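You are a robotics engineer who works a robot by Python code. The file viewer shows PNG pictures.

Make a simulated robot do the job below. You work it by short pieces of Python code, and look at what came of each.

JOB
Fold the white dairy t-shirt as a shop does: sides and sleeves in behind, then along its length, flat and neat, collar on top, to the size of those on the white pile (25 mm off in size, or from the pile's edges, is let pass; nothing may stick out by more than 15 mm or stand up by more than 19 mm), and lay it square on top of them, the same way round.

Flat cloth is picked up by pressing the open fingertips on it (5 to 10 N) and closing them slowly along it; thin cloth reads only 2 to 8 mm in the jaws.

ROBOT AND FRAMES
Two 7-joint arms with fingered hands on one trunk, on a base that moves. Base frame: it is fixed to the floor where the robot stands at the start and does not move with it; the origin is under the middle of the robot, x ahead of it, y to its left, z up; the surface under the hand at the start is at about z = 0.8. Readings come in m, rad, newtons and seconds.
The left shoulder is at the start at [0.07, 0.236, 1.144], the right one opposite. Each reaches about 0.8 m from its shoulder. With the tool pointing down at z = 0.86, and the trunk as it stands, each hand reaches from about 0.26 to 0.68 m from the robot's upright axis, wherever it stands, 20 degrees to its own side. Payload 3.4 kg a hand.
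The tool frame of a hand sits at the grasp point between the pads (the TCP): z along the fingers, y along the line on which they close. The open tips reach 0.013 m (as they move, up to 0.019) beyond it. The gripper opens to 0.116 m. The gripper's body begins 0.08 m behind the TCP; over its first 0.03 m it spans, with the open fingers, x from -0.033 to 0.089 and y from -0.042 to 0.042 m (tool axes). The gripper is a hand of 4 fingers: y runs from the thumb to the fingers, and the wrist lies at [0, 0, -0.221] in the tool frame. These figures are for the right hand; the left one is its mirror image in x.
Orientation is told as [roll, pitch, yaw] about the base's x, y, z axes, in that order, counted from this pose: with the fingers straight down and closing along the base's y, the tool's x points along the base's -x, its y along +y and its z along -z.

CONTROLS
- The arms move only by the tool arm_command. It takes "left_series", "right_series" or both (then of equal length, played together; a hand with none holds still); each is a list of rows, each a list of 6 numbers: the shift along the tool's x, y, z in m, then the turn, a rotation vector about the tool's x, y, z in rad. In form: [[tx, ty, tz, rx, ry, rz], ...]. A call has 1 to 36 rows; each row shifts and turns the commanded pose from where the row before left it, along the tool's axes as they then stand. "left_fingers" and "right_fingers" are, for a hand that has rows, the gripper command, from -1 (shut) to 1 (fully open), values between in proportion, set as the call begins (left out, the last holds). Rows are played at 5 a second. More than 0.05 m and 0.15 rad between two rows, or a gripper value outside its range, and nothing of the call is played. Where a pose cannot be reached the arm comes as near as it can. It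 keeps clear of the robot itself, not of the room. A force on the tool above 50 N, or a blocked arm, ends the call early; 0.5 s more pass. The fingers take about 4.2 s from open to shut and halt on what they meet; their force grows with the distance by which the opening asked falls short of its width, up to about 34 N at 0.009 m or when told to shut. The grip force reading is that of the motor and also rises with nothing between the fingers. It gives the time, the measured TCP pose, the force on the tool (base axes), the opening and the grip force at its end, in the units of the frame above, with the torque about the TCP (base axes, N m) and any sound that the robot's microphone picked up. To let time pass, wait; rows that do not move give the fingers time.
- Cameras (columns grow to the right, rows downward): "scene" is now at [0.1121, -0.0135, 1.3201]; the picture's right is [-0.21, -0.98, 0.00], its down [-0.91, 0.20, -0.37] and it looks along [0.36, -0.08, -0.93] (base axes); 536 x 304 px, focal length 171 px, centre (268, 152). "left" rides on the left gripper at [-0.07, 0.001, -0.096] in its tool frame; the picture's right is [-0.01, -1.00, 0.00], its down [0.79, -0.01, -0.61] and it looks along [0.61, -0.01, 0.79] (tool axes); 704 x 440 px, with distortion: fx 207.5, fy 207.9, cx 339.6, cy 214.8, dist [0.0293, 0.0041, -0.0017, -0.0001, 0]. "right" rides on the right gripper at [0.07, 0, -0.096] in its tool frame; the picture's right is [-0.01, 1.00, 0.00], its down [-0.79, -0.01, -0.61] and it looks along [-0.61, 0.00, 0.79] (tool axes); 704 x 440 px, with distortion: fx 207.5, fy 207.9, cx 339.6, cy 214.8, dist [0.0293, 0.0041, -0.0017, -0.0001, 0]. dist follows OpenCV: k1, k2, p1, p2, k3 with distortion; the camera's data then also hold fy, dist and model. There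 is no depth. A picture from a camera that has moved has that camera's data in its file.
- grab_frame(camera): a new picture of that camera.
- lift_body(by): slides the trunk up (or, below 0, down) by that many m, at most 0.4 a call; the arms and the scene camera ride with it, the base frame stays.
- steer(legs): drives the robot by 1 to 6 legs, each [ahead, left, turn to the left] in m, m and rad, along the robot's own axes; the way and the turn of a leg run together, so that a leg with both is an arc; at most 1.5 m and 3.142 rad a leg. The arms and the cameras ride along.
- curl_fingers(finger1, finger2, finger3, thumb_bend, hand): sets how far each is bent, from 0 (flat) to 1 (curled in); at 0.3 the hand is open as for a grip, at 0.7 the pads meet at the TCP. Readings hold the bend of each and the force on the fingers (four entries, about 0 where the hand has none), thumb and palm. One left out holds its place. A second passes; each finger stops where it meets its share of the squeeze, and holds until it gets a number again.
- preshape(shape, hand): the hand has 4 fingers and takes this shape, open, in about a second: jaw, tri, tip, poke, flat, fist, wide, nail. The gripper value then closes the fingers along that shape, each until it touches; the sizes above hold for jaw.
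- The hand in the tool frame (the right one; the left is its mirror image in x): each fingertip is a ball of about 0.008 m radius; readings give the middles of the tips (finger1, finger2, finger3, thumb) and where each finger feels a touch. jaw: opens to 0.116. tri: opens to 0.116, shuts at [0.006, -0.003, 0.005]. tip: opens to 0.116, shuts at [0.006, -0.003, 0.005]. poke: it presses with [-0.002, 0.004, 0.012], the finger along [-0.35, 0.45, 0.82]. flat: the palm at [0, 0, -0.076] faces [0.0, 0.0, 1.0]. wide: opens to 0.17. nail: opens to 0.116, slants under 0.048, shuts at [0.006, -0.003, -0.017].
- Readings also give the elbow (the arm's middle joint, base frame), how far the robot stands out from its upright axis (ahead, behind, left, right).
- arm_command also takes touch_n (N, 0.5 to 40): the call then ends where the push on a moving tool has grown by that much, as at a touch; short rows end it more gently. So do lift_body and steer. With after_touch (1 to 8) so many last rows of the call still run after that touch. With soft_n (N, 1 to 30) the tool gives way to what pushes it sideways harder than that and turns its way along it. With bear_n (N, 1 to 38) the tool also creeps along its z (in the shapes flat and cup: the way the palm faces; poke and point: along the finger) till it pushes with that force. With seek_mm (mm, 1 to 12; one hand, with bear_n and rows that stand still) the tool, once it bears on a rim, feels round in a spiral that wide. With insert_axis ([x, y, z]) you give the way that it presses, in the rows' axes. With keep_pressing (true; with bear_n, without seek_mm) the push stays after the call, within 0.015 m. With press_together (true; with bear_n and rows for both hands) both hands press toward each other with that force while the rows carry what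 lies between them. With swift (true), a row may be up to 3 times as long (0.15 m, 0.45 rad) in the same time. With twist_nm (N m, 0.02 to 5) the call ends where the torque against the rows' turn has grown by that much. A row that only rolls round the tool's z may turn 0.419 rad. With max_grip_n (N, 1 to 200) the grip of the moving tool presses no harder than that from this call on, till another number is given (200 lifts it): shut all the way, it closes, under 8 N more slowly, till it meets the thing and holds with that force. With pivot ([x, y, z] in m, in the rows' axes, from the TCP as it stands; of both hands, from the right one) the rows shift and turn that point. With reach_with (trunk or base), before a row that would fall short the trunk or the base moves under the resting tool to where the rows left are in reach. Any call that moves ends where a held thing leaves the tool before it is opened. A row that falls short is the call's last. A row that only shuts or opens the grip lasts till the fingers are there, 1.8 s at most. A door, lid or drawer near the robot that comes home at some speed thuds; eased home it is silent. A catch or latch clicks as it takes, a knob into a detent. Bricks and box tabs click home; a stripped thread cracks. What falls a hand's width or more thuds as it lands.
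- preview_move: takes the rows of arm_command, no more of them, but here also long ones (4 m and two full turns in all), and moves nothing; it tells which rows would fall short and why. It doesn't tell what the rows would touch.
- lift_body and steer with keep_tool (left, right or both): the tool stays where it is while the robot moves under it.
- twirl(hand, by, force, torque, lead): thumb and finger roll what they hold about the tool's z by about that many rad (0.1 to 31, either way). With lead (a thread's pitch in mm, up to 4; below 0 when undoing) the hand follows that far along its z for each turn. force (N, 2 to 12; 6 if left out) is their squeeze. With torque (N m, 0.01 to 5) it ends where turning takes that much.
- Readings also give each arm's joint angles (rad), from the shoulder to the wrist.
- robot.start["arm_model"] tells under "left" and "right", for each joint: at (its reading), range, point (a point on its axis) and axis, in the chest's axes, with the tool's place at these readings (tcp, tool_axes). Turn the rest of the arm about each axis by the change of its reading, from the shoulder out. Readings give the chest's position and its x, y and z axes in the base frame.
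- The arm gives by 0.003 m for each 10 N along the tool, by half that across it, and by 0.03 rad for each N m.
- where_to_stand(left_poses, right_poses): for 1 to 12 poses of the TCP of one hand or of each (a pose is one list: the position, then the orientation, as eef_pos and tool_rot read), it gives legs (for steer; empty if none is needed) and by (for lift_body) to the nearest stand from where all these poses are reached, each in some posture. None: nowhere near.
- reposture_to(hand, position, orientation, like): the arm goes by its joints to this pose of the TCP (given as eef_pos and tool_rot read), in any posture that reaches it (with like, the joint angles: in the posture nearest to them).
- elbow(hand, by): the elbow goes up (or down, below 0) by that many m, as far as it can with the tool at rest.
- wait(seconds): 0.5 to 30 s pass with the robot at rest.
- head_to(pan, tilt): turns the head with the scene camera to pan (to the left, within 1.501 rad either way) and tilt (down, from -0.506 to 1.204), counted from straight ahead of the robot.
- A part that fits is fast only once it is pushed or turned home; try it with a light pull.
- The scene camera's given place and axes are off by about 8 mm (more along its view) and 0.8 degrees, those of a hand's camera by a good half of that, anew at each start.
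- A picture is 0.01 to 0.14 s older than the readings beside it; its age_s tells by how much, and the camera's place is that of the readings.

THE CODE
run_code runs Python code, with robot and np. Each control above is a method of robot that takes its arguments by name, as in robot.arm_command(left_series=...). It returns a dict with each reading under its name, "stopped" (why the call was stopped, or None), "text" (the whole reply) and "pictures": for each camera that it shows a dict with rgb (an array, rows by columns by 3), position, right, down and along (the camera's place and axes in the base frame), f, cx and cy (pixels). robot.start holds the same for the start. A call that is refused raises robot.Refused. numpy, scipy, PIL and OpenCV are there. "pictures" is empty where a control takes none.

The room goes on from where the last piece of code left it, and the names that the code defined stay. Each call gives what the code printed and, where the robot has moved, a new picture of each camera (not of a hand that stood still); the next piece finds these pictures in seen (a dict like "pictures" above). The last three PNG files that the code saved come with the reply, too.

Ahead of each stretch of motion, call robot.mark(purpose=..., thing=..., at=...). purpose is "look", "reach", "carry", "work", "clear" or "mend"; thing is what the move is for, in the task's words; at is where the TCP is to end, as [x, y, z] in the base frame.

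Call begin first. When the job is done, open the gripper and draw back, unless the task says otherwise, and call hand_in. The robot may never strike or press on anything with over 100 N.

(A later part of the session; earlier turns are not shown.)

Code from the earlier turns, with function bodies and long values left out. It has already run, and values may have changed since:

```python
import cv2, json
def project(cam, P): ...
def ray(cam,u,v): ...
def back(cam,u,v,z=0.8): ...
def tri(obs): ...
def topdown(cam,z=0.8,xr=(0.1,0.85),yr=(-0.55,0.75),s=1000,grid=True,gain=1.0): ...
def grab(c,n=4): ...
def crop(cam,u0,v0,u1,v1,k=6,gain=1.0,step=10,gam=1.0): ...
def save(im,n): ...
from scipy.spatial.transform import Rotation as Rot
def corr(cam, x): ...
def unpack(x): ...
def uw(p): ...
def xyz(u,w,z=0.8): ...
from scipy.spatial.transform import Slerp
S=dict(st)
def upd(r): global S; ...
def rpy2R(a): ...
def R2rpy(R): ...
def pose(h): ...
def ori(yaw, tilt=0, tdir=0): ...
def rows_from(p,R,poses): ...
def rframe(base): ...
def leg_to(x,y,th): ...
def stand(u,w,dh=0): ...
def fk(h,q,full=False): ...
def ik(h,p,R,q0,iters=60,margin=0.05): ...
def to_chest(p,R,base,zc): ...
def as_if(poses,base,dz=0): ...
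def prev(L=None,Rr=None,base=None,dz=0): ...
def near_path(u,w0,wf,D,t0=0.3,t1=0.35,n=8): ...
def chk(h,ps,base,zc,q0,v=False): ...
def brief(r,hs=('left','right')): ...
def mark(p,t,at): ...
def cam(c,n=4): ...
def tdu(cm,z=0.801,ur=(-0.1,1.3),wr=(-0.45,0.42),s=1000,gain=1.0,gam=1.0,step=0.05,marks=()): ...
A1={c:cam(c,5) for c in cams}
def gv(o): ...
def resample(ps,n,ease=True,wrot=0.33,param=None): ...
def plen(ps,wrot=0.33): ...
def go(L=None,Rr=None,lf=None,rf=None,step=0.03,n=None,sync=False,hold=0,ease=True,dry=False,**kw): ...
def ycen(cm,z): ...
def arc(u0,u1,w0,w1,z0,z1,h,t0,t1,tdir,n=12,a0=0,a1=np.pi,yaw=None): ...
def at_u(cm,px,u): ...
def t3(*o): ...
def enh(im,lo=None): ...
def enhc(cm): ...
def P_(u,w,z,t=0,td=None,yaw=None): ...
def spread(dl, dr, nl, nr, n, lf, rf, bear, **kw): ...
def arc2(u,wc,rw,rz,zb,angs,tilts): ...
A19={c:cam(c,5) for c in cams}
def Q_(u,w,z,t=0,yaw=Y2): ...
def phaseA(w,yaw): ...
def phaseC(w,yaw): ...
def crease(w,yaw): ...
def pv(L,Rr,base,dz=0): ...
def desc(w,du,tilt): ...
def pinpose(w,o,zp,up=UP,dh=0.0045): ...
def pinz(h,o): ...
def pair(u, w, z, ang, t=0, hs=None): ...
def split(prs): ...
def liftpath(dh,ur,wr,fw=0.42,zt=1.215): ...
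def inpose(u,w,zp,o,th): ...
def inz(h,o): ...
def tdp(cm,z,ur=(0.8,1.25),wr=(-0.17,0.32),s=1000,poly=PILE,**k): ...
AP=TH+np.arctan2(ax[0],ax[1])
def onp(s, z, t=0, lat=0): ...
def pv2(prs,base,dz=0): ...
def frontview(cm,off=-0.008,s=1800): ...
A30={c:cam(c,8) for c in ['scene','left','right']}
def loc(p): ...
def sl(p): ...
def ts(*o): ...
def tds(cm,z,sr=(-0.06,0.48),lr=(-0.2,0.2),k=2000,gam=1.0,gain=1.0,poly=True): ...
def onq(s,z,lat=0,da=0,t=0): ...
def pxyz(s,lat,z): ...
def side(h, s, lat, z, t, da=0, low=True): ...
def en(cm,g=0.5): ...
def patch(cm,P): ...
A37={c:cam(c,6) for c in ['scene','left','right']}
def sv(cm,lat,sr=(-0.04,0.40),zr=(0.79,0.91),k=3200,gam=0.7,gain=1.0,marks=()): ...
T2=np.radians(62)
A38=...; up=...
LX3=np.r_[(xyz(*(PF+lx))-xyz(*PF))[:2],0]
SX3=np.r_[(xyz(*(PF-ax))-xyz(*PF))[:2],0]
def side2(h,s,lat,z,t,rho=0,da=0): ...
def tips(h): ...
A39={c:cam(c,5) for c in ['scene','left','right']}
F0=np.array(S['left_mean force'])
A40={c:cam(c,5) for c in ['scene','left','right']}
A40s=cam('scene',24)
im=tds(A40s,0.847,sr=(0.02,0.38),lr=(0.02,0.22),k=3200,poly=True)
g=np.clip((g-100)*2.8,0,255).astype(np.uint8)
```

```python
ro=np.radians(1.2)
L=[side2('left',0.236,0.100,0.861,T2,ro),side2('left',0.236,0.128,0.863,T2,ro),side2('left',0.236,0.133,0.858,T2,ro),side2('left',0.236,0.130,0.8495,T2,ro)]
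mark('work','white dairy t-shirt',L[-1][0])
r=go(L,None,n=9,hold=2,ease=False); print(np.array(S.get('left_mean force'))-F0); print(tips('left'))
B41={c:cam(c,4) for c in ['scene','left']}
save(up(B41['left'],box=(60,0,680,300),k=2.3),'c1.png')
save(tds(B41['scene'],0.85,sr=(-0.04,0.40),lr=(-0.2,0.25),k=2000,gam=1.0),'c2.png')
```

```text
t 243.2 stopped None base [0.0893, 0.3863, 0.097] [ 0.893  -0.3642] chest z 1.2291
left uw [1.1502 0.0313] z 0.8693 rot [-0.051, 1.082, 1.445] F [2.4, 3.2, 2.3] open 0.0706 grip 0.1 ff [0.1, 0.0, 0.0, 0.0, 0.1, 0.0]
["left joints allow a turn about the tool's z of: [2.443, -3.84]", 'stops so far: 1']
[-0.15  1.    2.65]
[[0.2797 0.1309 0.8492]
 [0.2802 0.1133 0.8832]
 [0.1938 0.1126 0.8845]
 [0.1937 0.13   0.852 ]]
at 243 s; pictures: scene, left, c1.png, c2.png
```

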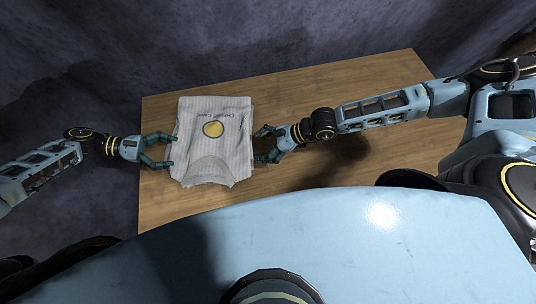

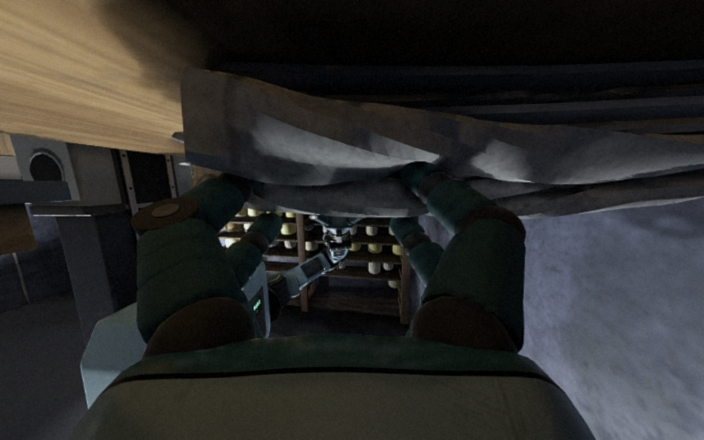

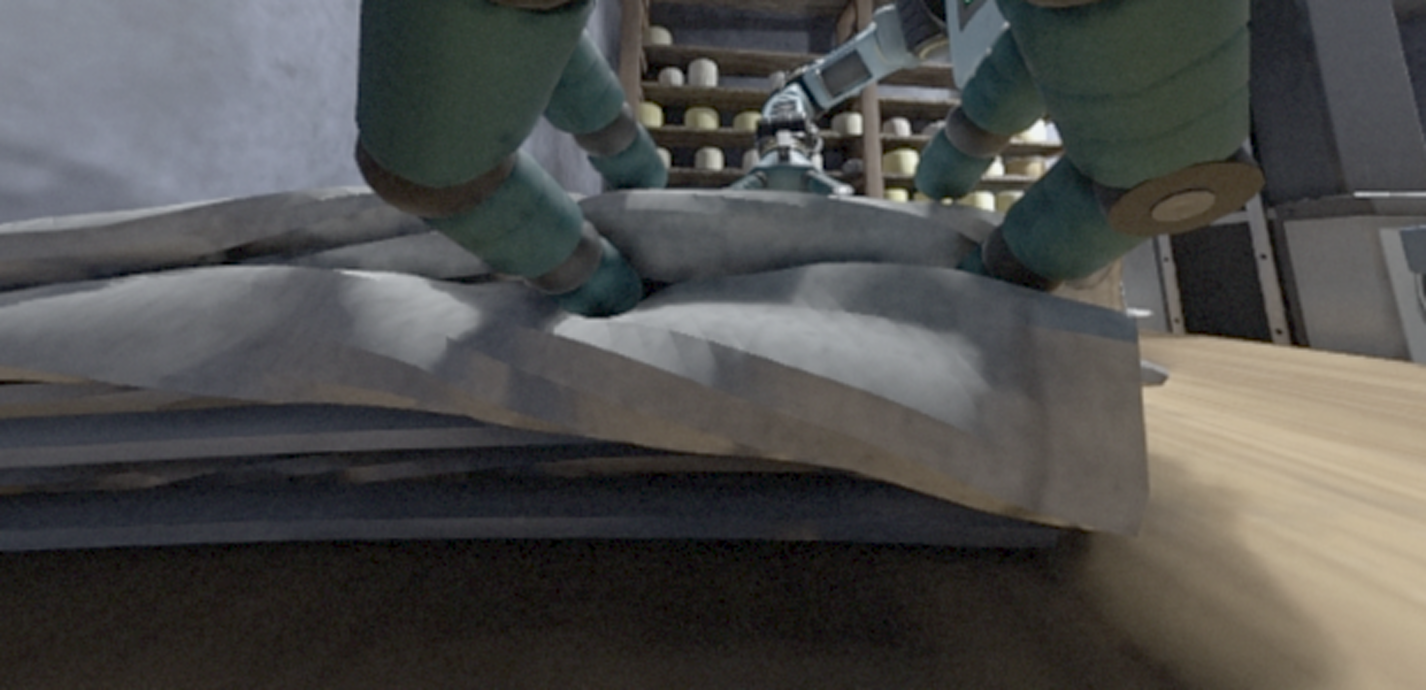

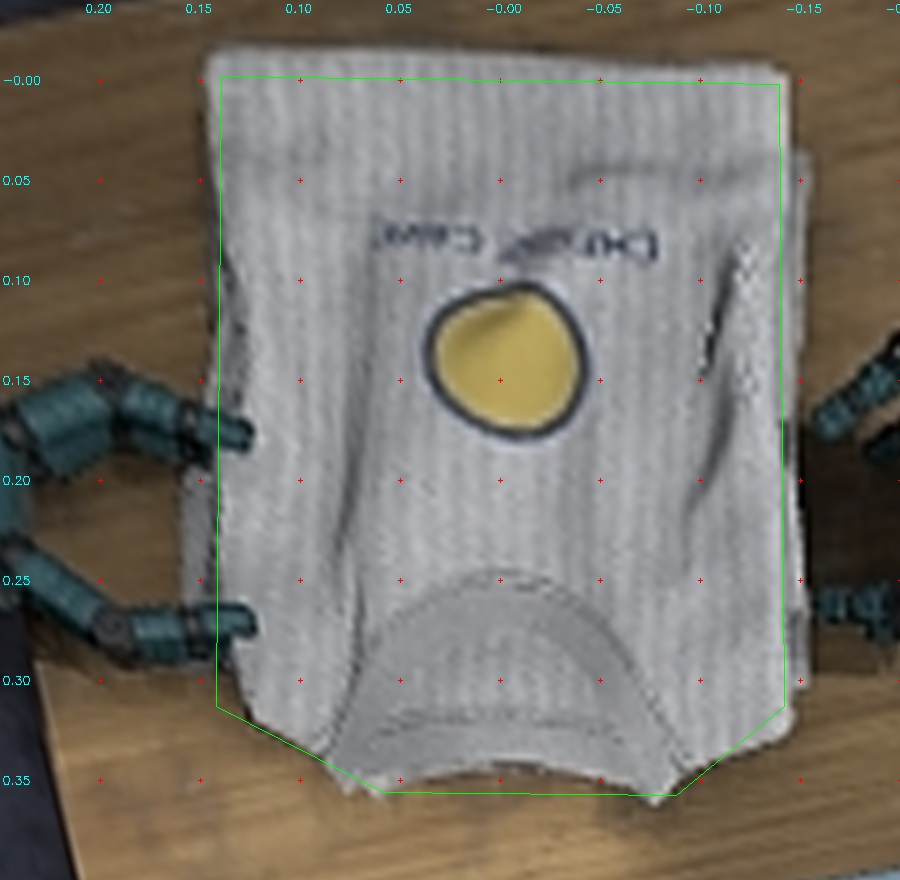

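```python
print(S['left_moment'])
ro=np.radians(1.6)
L=[side2('left',0.236,0.124,0.8478,T2,ro),side2('left',0.236,0.112,0.8468,T2,ro)]
mark('work','white dairy t-shirt',side2('left',0.236,0.095,0.847,T2,ro)[0])
r=go(L,None,n=5,hold=2,ease=False,touch_n=14); print(np.array(S.get('left_mean force'))-F0,S['left_moment']); print(tips('left'))
B42={c:cam(c,4) for c in ['scene','left']}
save(up(B42['left'],box=(60,0,680,300),k=2.3),'c1.png')
save(tds(B42['scene'],0.85,sr=(-0.04,0.40),lr=(-0.2,0.25),k=2000,gam=1.0),'c2.png')
```

```text
[-0.31, 0.1, -0.22]
t 244.9 stopped None base [0.0893, 0.3864, 0.097] [ 0.8931 -0.3642] chest z 1.229
left uw [1.1332 0.0289] z 0.8674 rot [-0.052, 1.079, 1.445] F [3.2, 6.8, 8.0] open 0.0695 grip 0.0 ff [0.0, 0.1, 0.0, 0.1, 0.0, 0.0]
["left joints allow a turn about the tool's z of: [2.618, -3.84]", 'stops so far: 1']
[0.69 4.81 8.96] [-0.23, 0.17, -0.29]
[[0.2781 0.1144 0.8477]
 [0.2791 0.096  0.8812]
 [0.1927 0.0954 0.8826]
 [0.1925 0.1135 0.8495]]
at 245 s; pictures: scene, left, c1.png, c2.png
```

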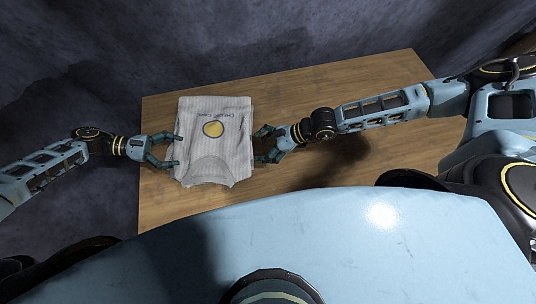

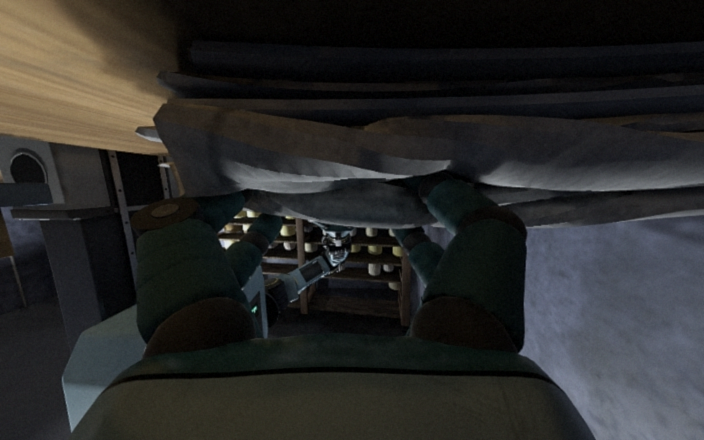

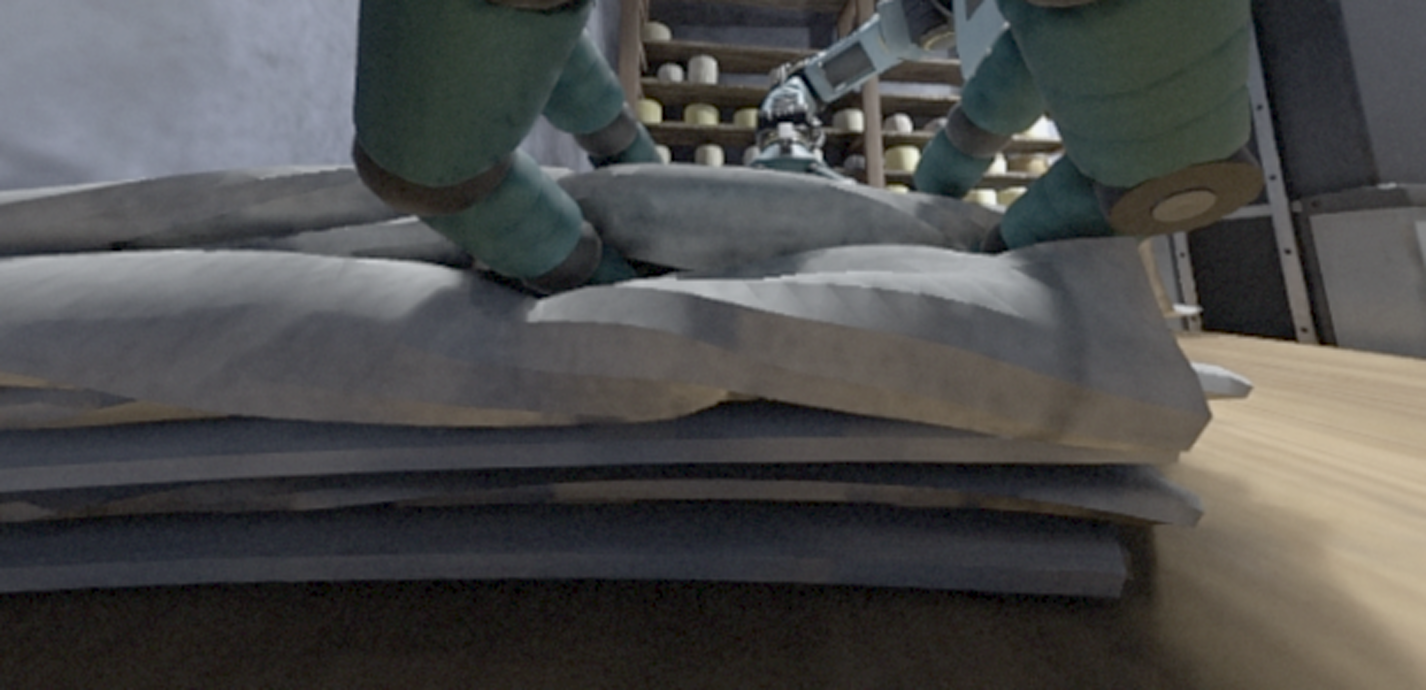

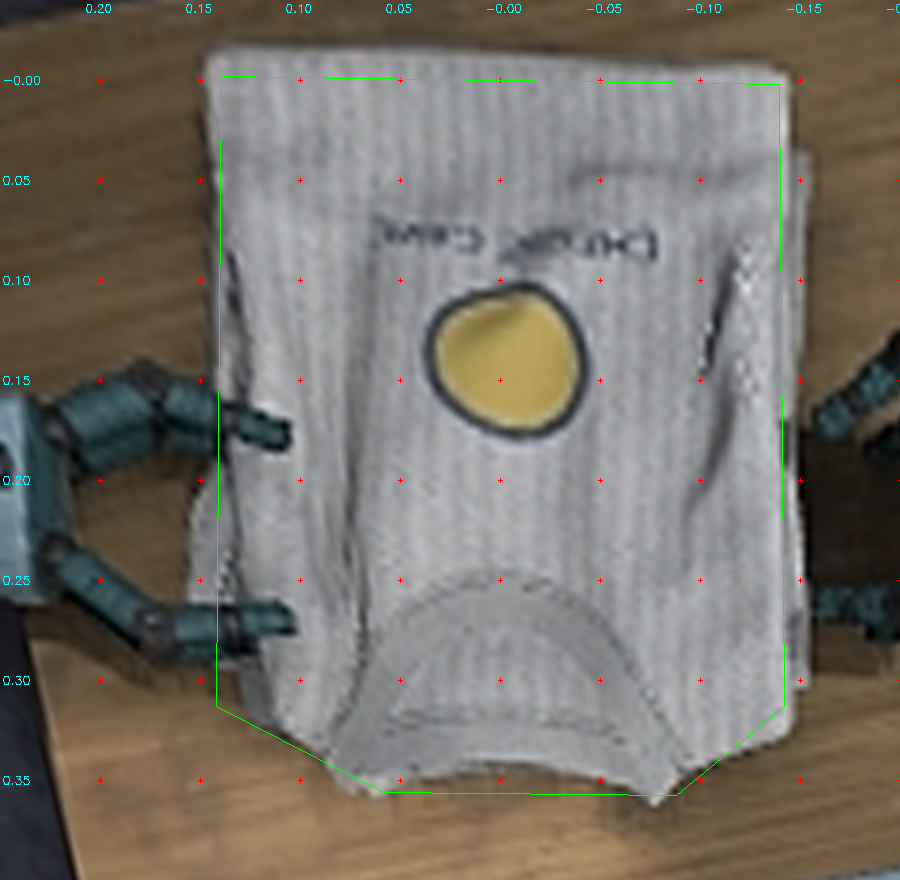

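```python
def shift(h,ds=0,dl=0,dz=0):
    p,R=pose(h); return p+ds*SX3+dl*LX3+np.array([0,0,dz]),R
L=[shift('left',0,-0.025,0.0003)]
r=go(L,None,n=6,hold=2,ease=False,touch_n=12); print(np.array(S.get('left_mean force'))-F0,S['left_moment']); print(tips('left'))
B43={c:cam(c,4) for c in ['scene','left','right']}
save(up(B43['left'],box=(20,0,700,300),k=2.1),'c1.png')
save(tds(B43['scene'],0.85,sr=(-0.04,0.40),lr=(-0.2,0.25),k=2000,gam=1.0),'c2.png')
save(np.vstack([sv(A37['right'],-0.14),sv(B43['right'],-0.14)]),'c3.png')
```

```text
t 246.9 stopped None base [0.0893, 0.3863, 0.097] [ 0.893  -0.3642] chest z 1.229
left uw [1.1092 0.0238] z 0.8672 rot [-0.044, 1.079, 1.452] F [2.5, 7.6, 8.3] open 0.0708 grip 0.1 ff [0.0, 0.1, 0.0, 0.0, 0.0, 0.0]
["left joints allow a turn about the tool's z of: [2.618, -3.84]", 'stops so far: 1']
[-0.01  5.53  9.32] [-0.25, 0.25, -0.31]
[[0.279  0.0888 0.8471]
 [0.2792 0.0715 0.8812]
 [0.1928 0.0709 0.8823]
 [0.193  0.0885 0.8498]]
at 247 s; pictures: scene, left, c1.png, c2.png, c3.png
```

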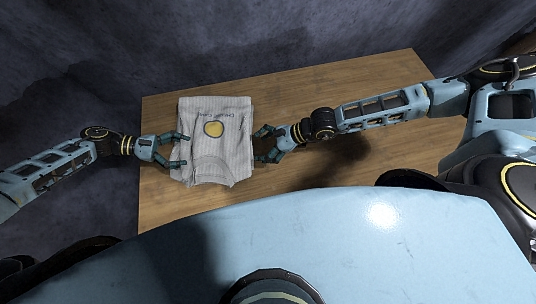

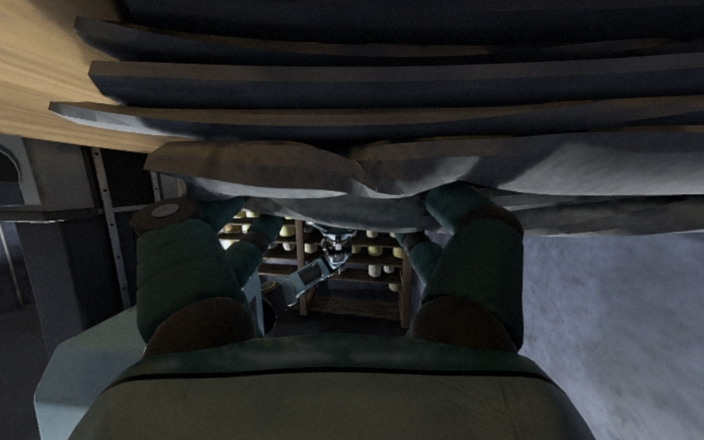

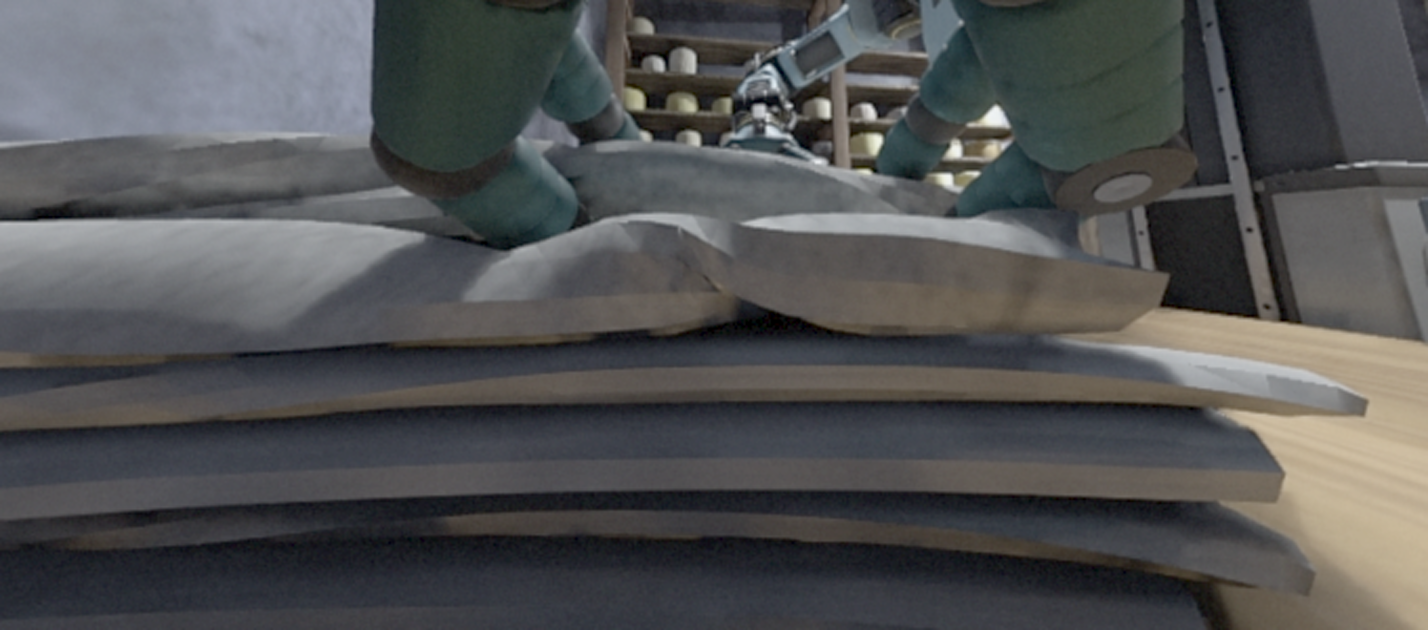

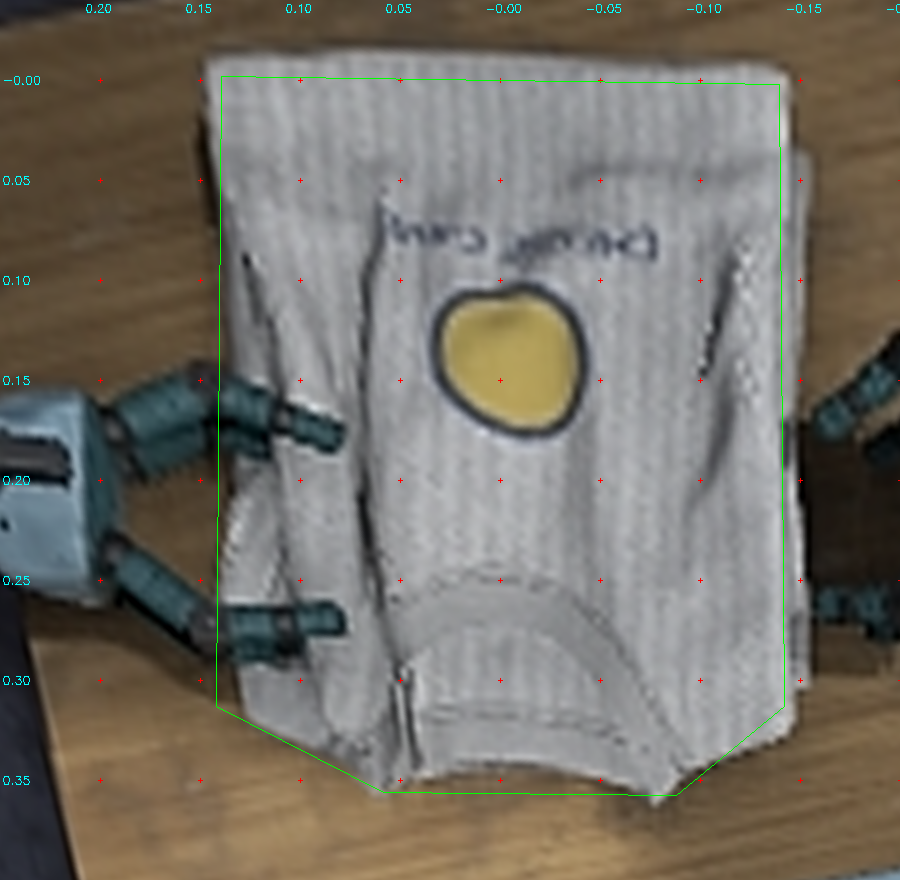

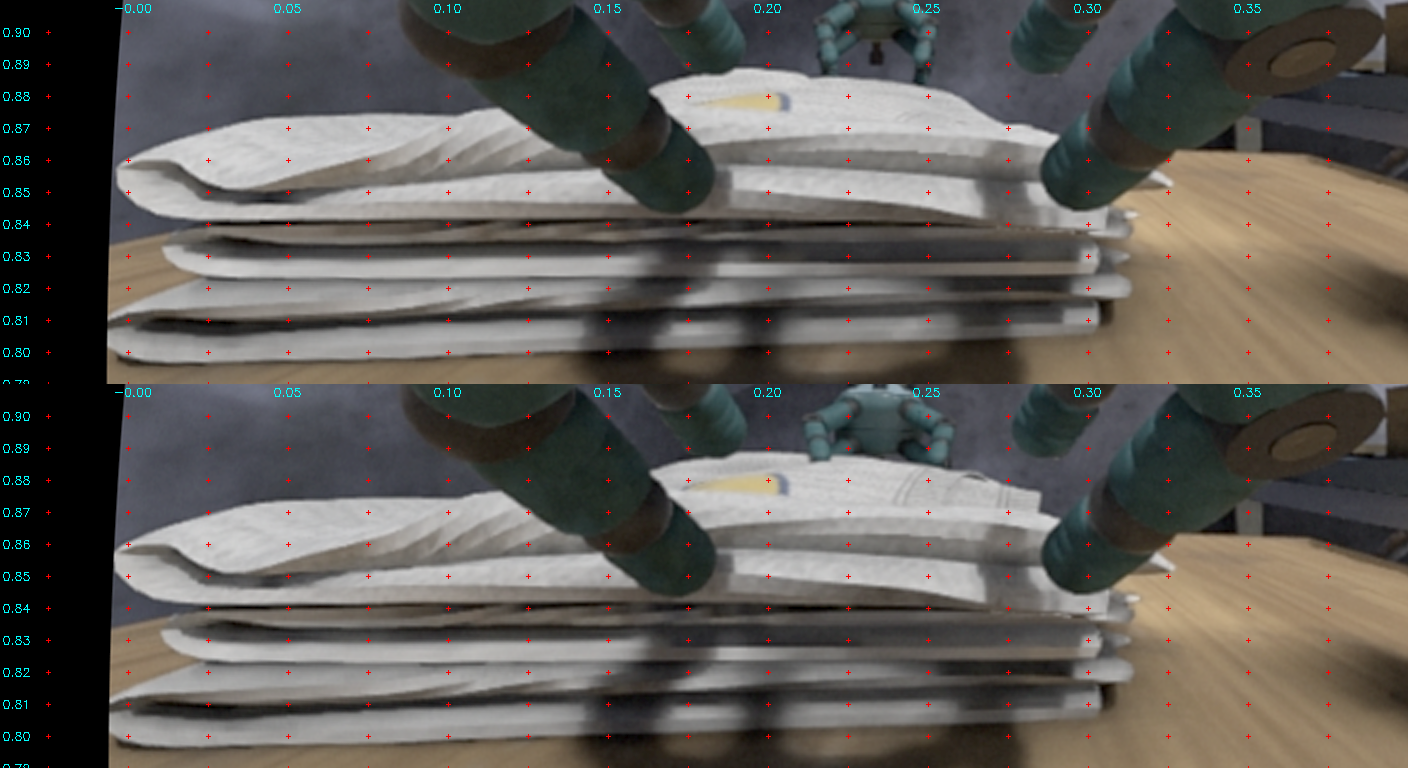

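```python
ro=np.radians(1.2)
L=[side2('left',0.236,0.089,0.859,T2,ro),side2('left',0.236,0.102,0.867,T2,ro),side2('left',0.236,0.125,0.8705,T2,ro),side2('left',0.238,0.150,0.869,T2,0),side2('left',0.238,0.175,0.864,T2,0)]
mark('clear','white dairy t-shirt',L[-1][0])
r=go(L,None,n=13,hold=1,ease=False); print(np.array(S.get('left_mean force'))-F0); print(tips('left'))
A44={c:cam(c,5) for c in ['scene','left','right']}
save(up(A44['left'],box=(120,60,700,300),k=2.4),'c1.png')
save(tds(A44['scene'],0.855,sr=(-0.04,0.40),lr=(-0.2,0.25),k=2200,gam=1.0),'c2.png')
save(np.vstack([sv(A44['left'],0.135,gam=0.55),sv(A44['right'],-0.14)]),'c3.png')
```

```text
t 250.3 stopped None base [0.0893, 0.3863, 0.097] [ 0.893  -0.3642] chest z 1.2296
left uw [1.1916 0.0385] z 0.881 rot [-0.004, 1.086, 1.487] F [2.4, 1.0, -0.8] open 0.0699 grip 0.1 ff [0.1, 0.0, 0.1, 0.1, 0.0, 0.0]
["left joints allow a turn about the tool's z of: [2.443, -3.665]", 'stops so far: 1']
[-0.01  5.53  9.32]
[[0.2815 0.1724 0.8617]
 [0.2811 0.1553 0.8959]
 [0.1947 0.1547 0.8953]
 [0.1955 0.1721 0.8628]]
at 250 s; pictures: scene, left, c1.png, c2.png, c3.png
```

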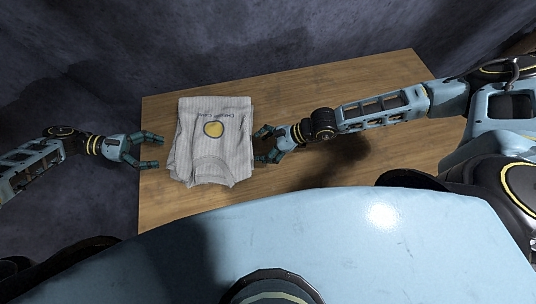

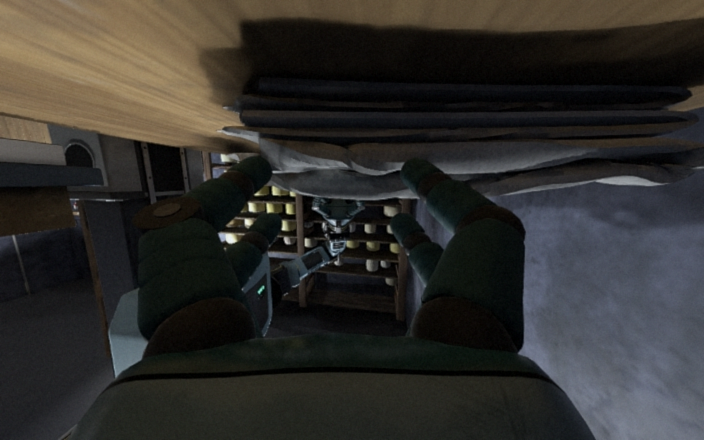

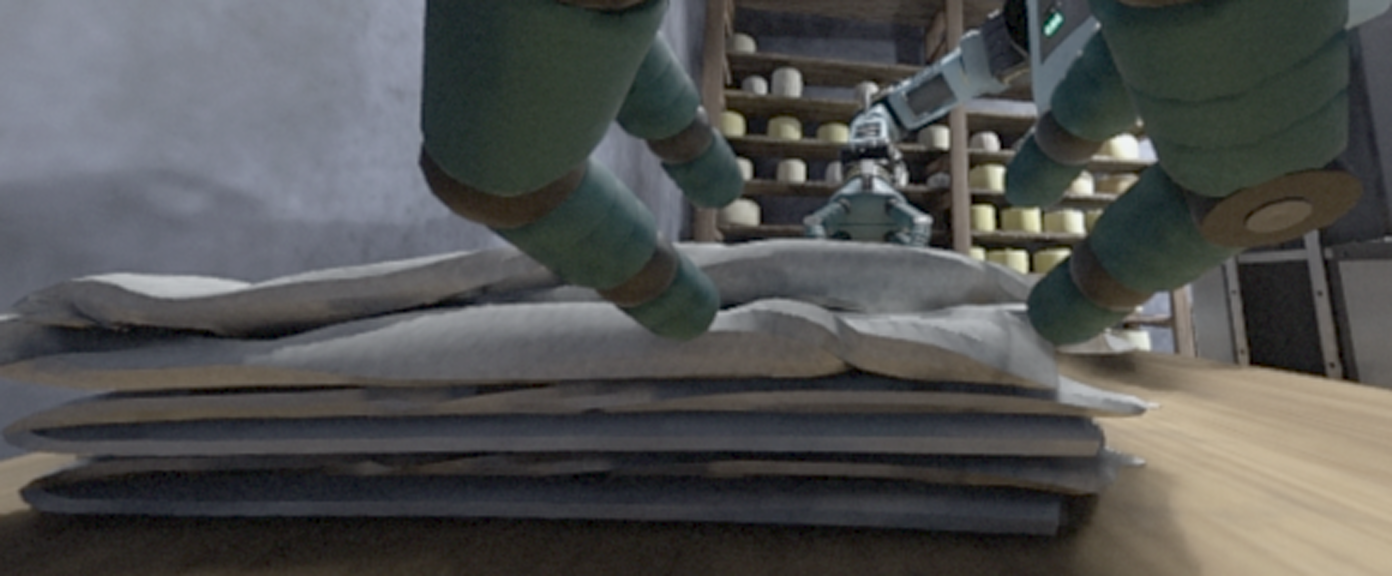

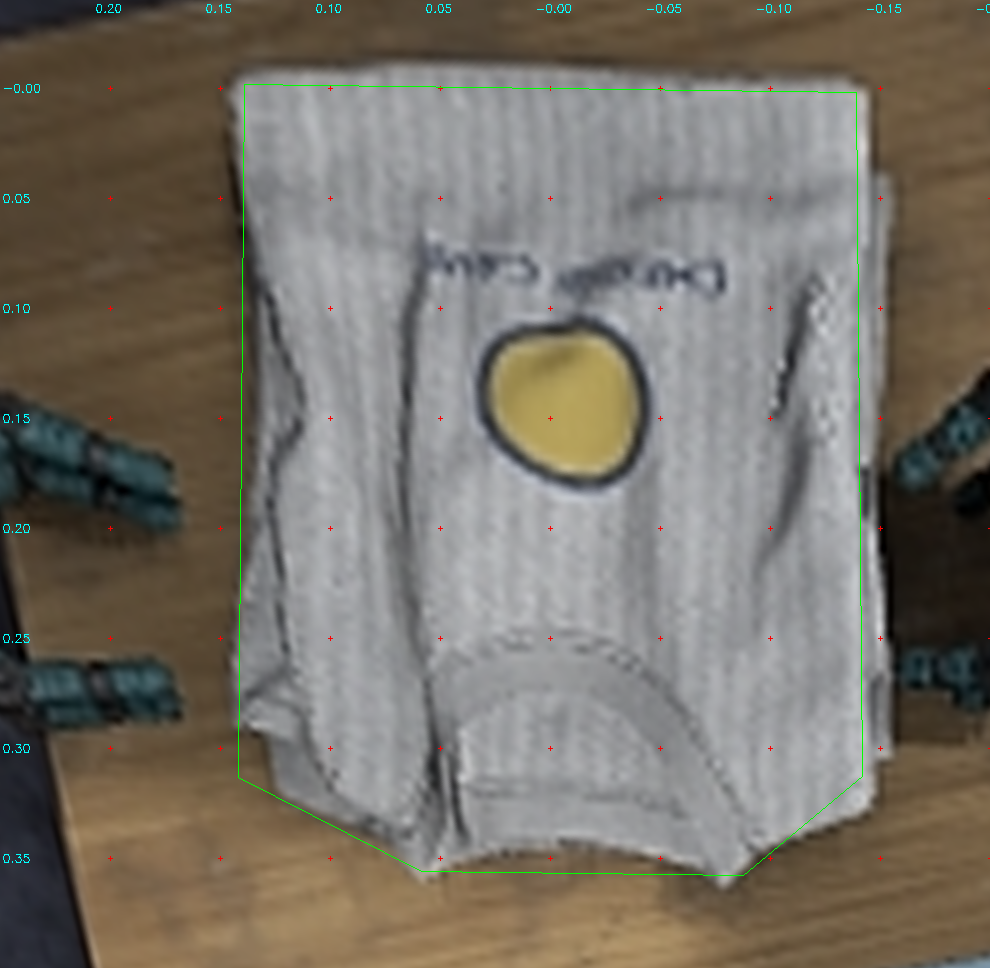

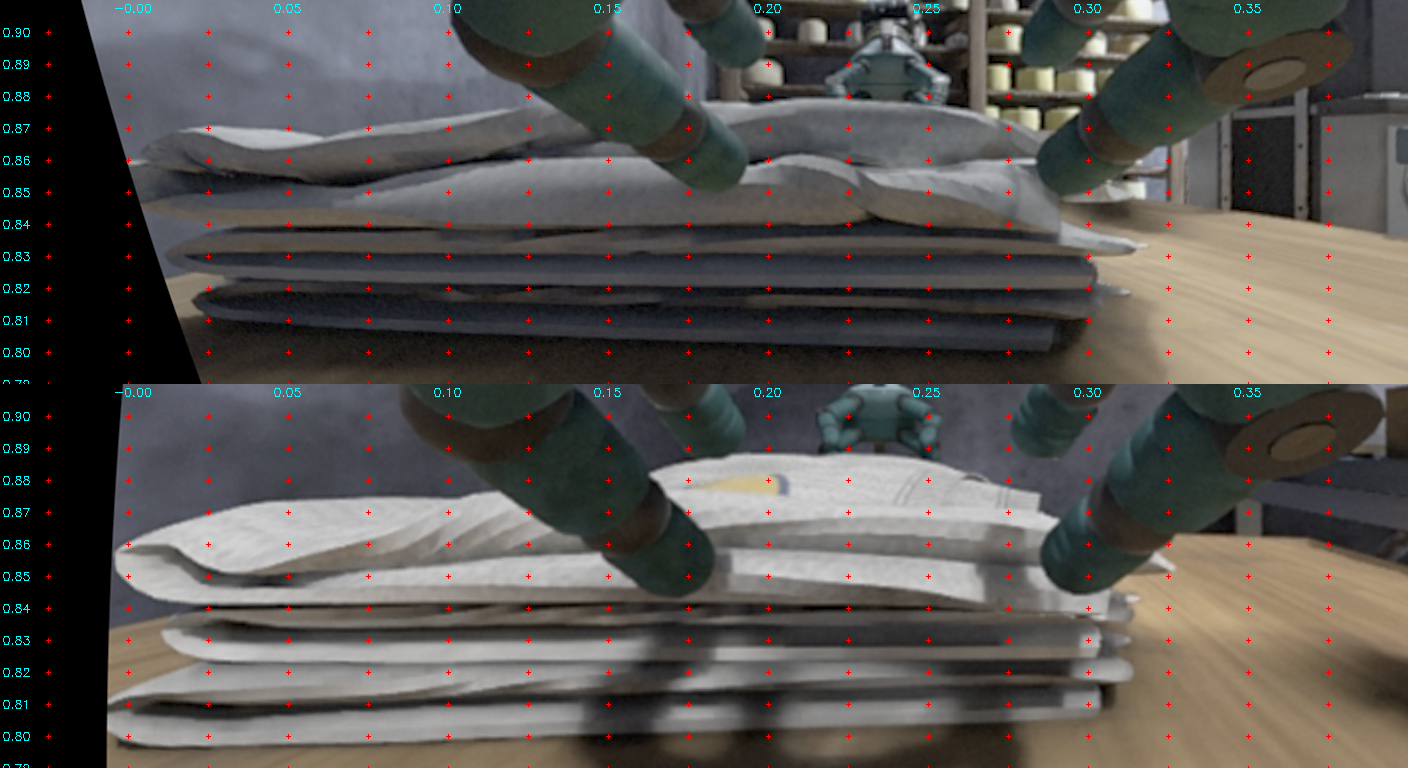

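```python
A44s=cam('scene',20); A44l=cam('left',10)
print(sl(A44s['position']),sl(A44l['position']))
save(crop(A44s,158,90,262,196,k=11),'c1.png')
save(crop(A44l,205,95,385,205,k=7,gam=0.45),'c2.png')
save(crop(A44['right'],380,100,500,200,k=9,gam=0.8),'c3.png')
```

```text
[ 0.4611 -0.1947  1.416 ] [0.2378 0.2844 0.8644]
at 250 s; pictures: c1.png, c2.png, c3.png
```

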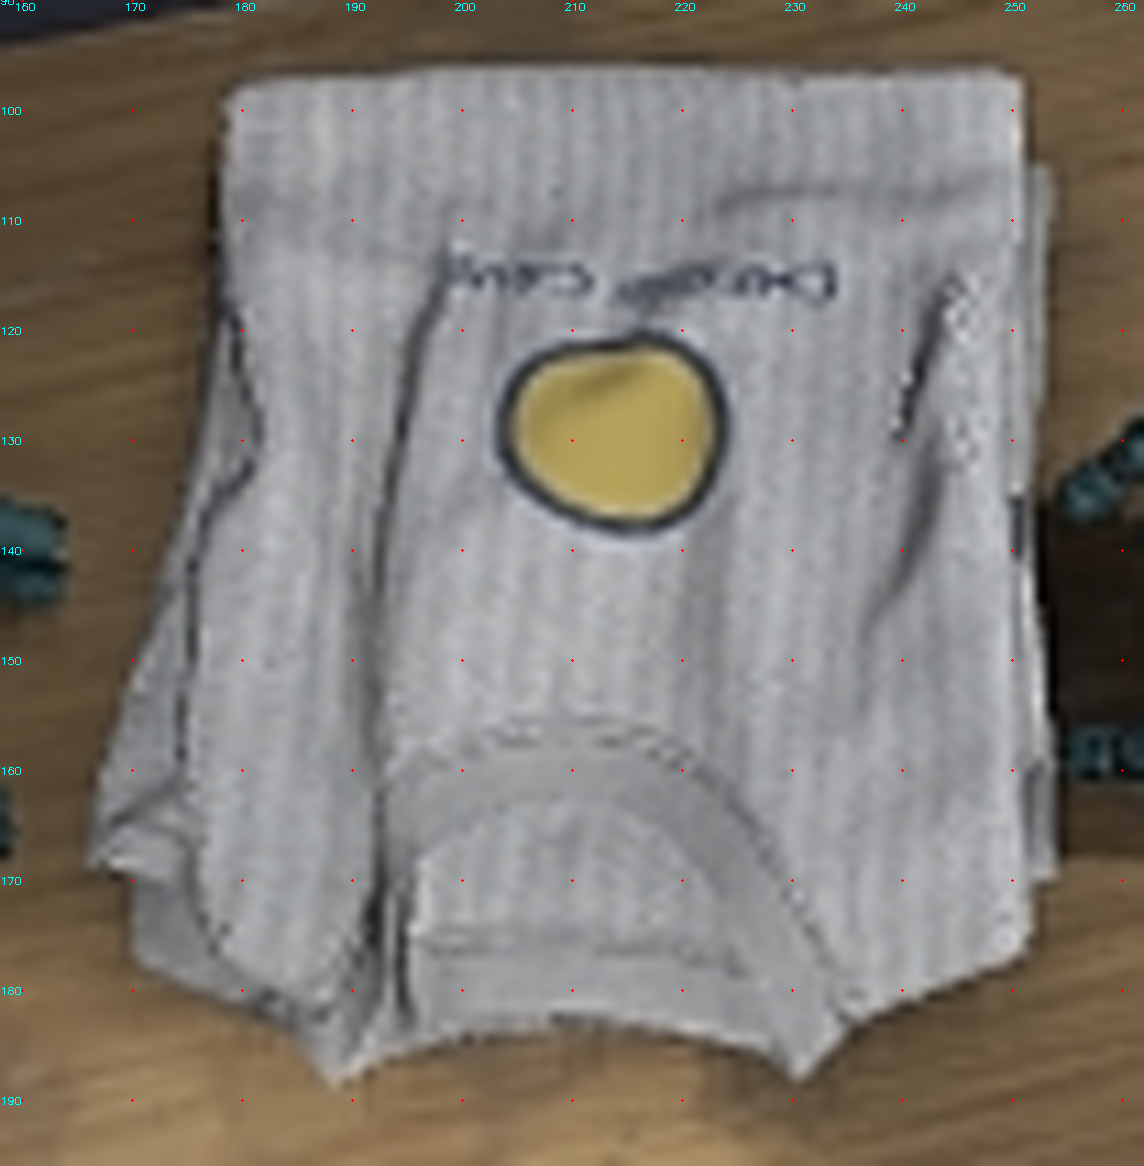

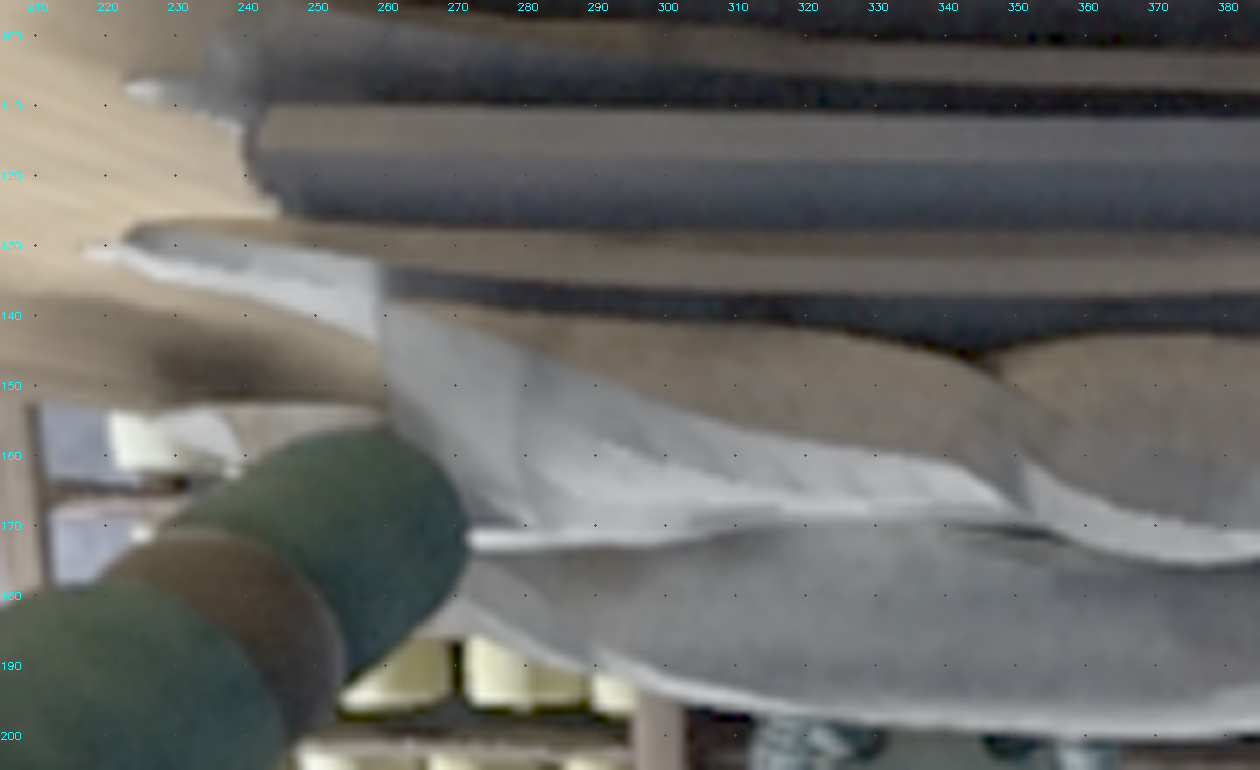

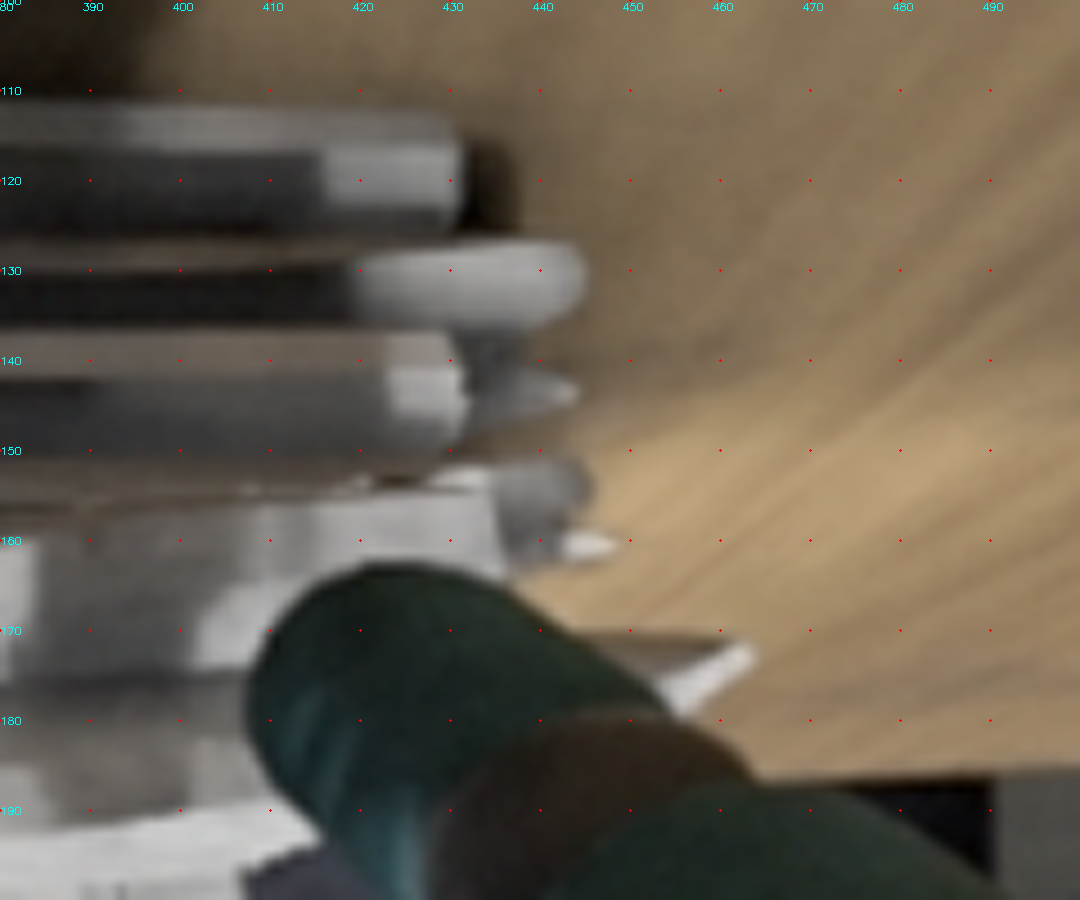

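```python
print('hem L',ts((A44s,166,168),(A44l,259.5,137)))
print('pile sh L',ts((A44s,170,177),(A44l,222.5,129.5)), ts((A44l,222.5,129.5),(B43['left'],49,106)))
print('hem R',ts((A44s,254,169.5),(A44['right'],435,157)))
print('sh R',ts((A44s,251.5,175.5),(A44['right'],463.5,173)))
print('pile sh R',ts((A44['right'],446,154),(A30['right'],295,170)))
for uv,z in [((174.5,158),0.868),((175.5,140),0.87),((181.5,129),0.872),((176,172),0.862),((184,181),0.855),((178.5,110),0.855),((174.5,135),0.852),((169.5,152),0.85)]:
    print(uv,sl(back(A44s,*uv,z)))
for uv,z in [((251,100),0.855),((251,125),0.85),((252,148),0.848),((253.7,160),0.846),((250.5,150),0.862),((251.3,165),0.86)]:
    print(uv,sl(back(A44s,*uv,z)))
```

```text
hem L (array([0.2836, 0.1528, 0.8401]), array([0.0008, 0.0008]))
pile sh L (array([0.3136, 0.1373, 0.8328]), array([0., 0.])) (array([0.3154, 0.1339, 0.8313]), array([0.0007, 0.0007]))
hem R (array([ 0.2999, -0.1542,  0.8447]), array([0.0003, 0.0003]))
sh R (array([ 0.3232, -0.1465,  0.8543]), array([0.0001, 0.0001]))
pile sh R (array([ 0.3191, -0.139 ,  0.8353]), array([0.0041, 0.0041]))
(174.5, 158) [0.2571 0.1134 0.868 ]
(175.5, 140) [0.1903 0.1198 0.87  ]
(181.5, 129) [0.1479 0.1041 0.872 ]
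(176, 172) [0.3047 0.1037 0.862 ]
(184, 181) [0.3343 0.0762 0.855 ]
(178.5, 110) [0.0532 0.1377 0.855 ]
(174.5, 135) [0.1607 0.1371 0.852 ]
(169.5, 152) [0.227  0.1449 0.85  ]
(251, 100) [ 0.0147 -0.1447  0.855 ]
(251, 125) [ 0.1267 -0.1443  0.85  ]
(252, 148) [ 0.2207 -0.1478  0.848 ]
(253.7, 160) [ 0.2659 -0.1536  0.846 ]
(250.5, 150) [ 0.2341 -0.1437  0.862 ]
(251.3, 165) [ 0.2884 -0.1463  0.86  ]
at 250 s; pictures: none, as the robot has not moved
```

```python
def side3(s,lat,z,t,g,rho=0,yaw=np.pi,h='left'):
    sg=1 if h=='left' else -1
    R=ori(AP+yaw,t,AP-sg*np.pi/2)
    R=Rot.from_rotvec(np.cross(SX3,[0,0,-1.])*rho).as_matrix()@R
    ys=-1 if (R@[0,1,0])[2]>0 else 1
    return pxyz(s,lat,z)-R@np.array([0,ys*(g/2+0.008),0.005]),R
T3=np.radians(42); G=0.06
pe,Re=side3(0.254,0.150,0.872,T3,G)
print('tcp',sl(pe),'cam',sl(pe+Re@[-0.07,0,-0.096]),'wrist',uw(pe+Re@[0,0,-0.221]),[sl(pe+Re@[x,y,0.005]) for x in (-.019,.019) for y in (-0.038,0.038)])
p0,R0_=pose('left'); Rm=Slerp([0,1],Rot.from_matrix([R0_,Re]))([0.3,0.7]).as_matrix()
L=[(pxyz(0.243,0.168,0.905),Rm[0]),(pxyz(0.25,0.15,0.912),Rm[1]),(pe,Re)]
rr=np.radians(2.0)
Rr=[side2('right',0.24,-0.178,0.860,np.radians(56),rr*.5),side2('right',0.243,-0.172,0.857,np.radians(60),rr*.8),side2('right',0.243,-0.166,0.8555,T2,rr)]
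r=go(L,Rr,n=16,sync=True,dry=True)
r2=go(L+[side3(0.254,0.13,0.848,T3,G),side3(0.254,0.10,0.848,T3,G),side3(0.26,0.135,0.865,T3,0.005)],Rr+[side2('right',0.243,-0.135,0.855,T2,rr),side2('right',0.243,-0.133,0.848,T2,rr),side2('right',0.243,-0.11,0.848,T2,rr)],n=24,sync=True,dry=True)
if 'every row' in r['text'] and 'every row' in r2['text']:
    mark('reach','white dairy t-shirt',L[-1][0])
    r=go(L,Rr,lf=gv(G),n=16,sync=True,hold=2)
    FL0=np.array(S['left_mean force']); FR0=np.array(S['right_mean force']); ML0=np.array(S['left_moment']); MR0=np.array(S['right_moment'])
    print(uw(S['left_elbow']),tips('left'),tips('right'))
    A45={c:cam(c,5) for c in ['scene','left','right']}
    save(cv2.resize(en(A45['left'],0.6),None,fx=2,fy=2,interpolation=cv2.INTER_CUBIC),'c1.png')
    save(up(A45['right'],0.8,box=(100,60,600,300),k=2.8),'c2.png')
    save(tds(A45['scene'],0.855,sr=(-0.04,0.40),lr=(-0.22,0.25),k=2200,gam=1.0),'c3.png')
```

```text
tcp [0.254  0.1251 0.9011] cam [0.324  0.1893 0.9725] wrist [1.2975 0.0442] [array([0.273, 0.15 , 0.872]), array([0.273 , 0.0935, 0.9229]), array([0.235, 0.15 , 0.872]), array([0.235 , 0.0935, 0.9229])]
16 every row is in reach
24 every row is in reach
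t 254.0 stopped None base [0.0893, 0.3863, 0.097] [ 0.893  -0.3642] chest z 1.2296
left uw [1.1529 0.0145] z 0.9006 rot [0.735, -0.002, 3.056] F [1.8, 0.6, -0.4] open 0.0592 grip 0.0 ff [0.0, 0.0, 0.1, 0.1, 0.1, 0.1]
right uw [ 0.8699 -0.0334] z 0.8747 rot [-0.072, -1.08, 1.553] F [-1.8, -0.3, 1.7] open 0.0693 grip 0.0 ff [0.0, 0.1, 0.1, 0.0, 0.0, 0.0]
["left joints allow a turn about the tool's z of: [4.363, -1.571]", "right joints allow a turn about the tool's z of: [1.92, -5.061]", 'stops so far: 1']
[ 1.3914 -0.2152] [[0.2723 0.0943 0.9224]
 [0.2356 0.0942 0.9224]
 [0.2347 0.1501 0.8717]
 [0.2732 0.1509 0.8725]] [[ 0.286  -0.1669  0.8551]
 [ 0.287  -0.1492  0.8881]
 [ 0.2014 -0.1474  0.8903]
 [ 0.2007 -0.1659  0.8571]]
at 254 s; pictures: scene, right, left, c1.png, c2.png, c3.png
```

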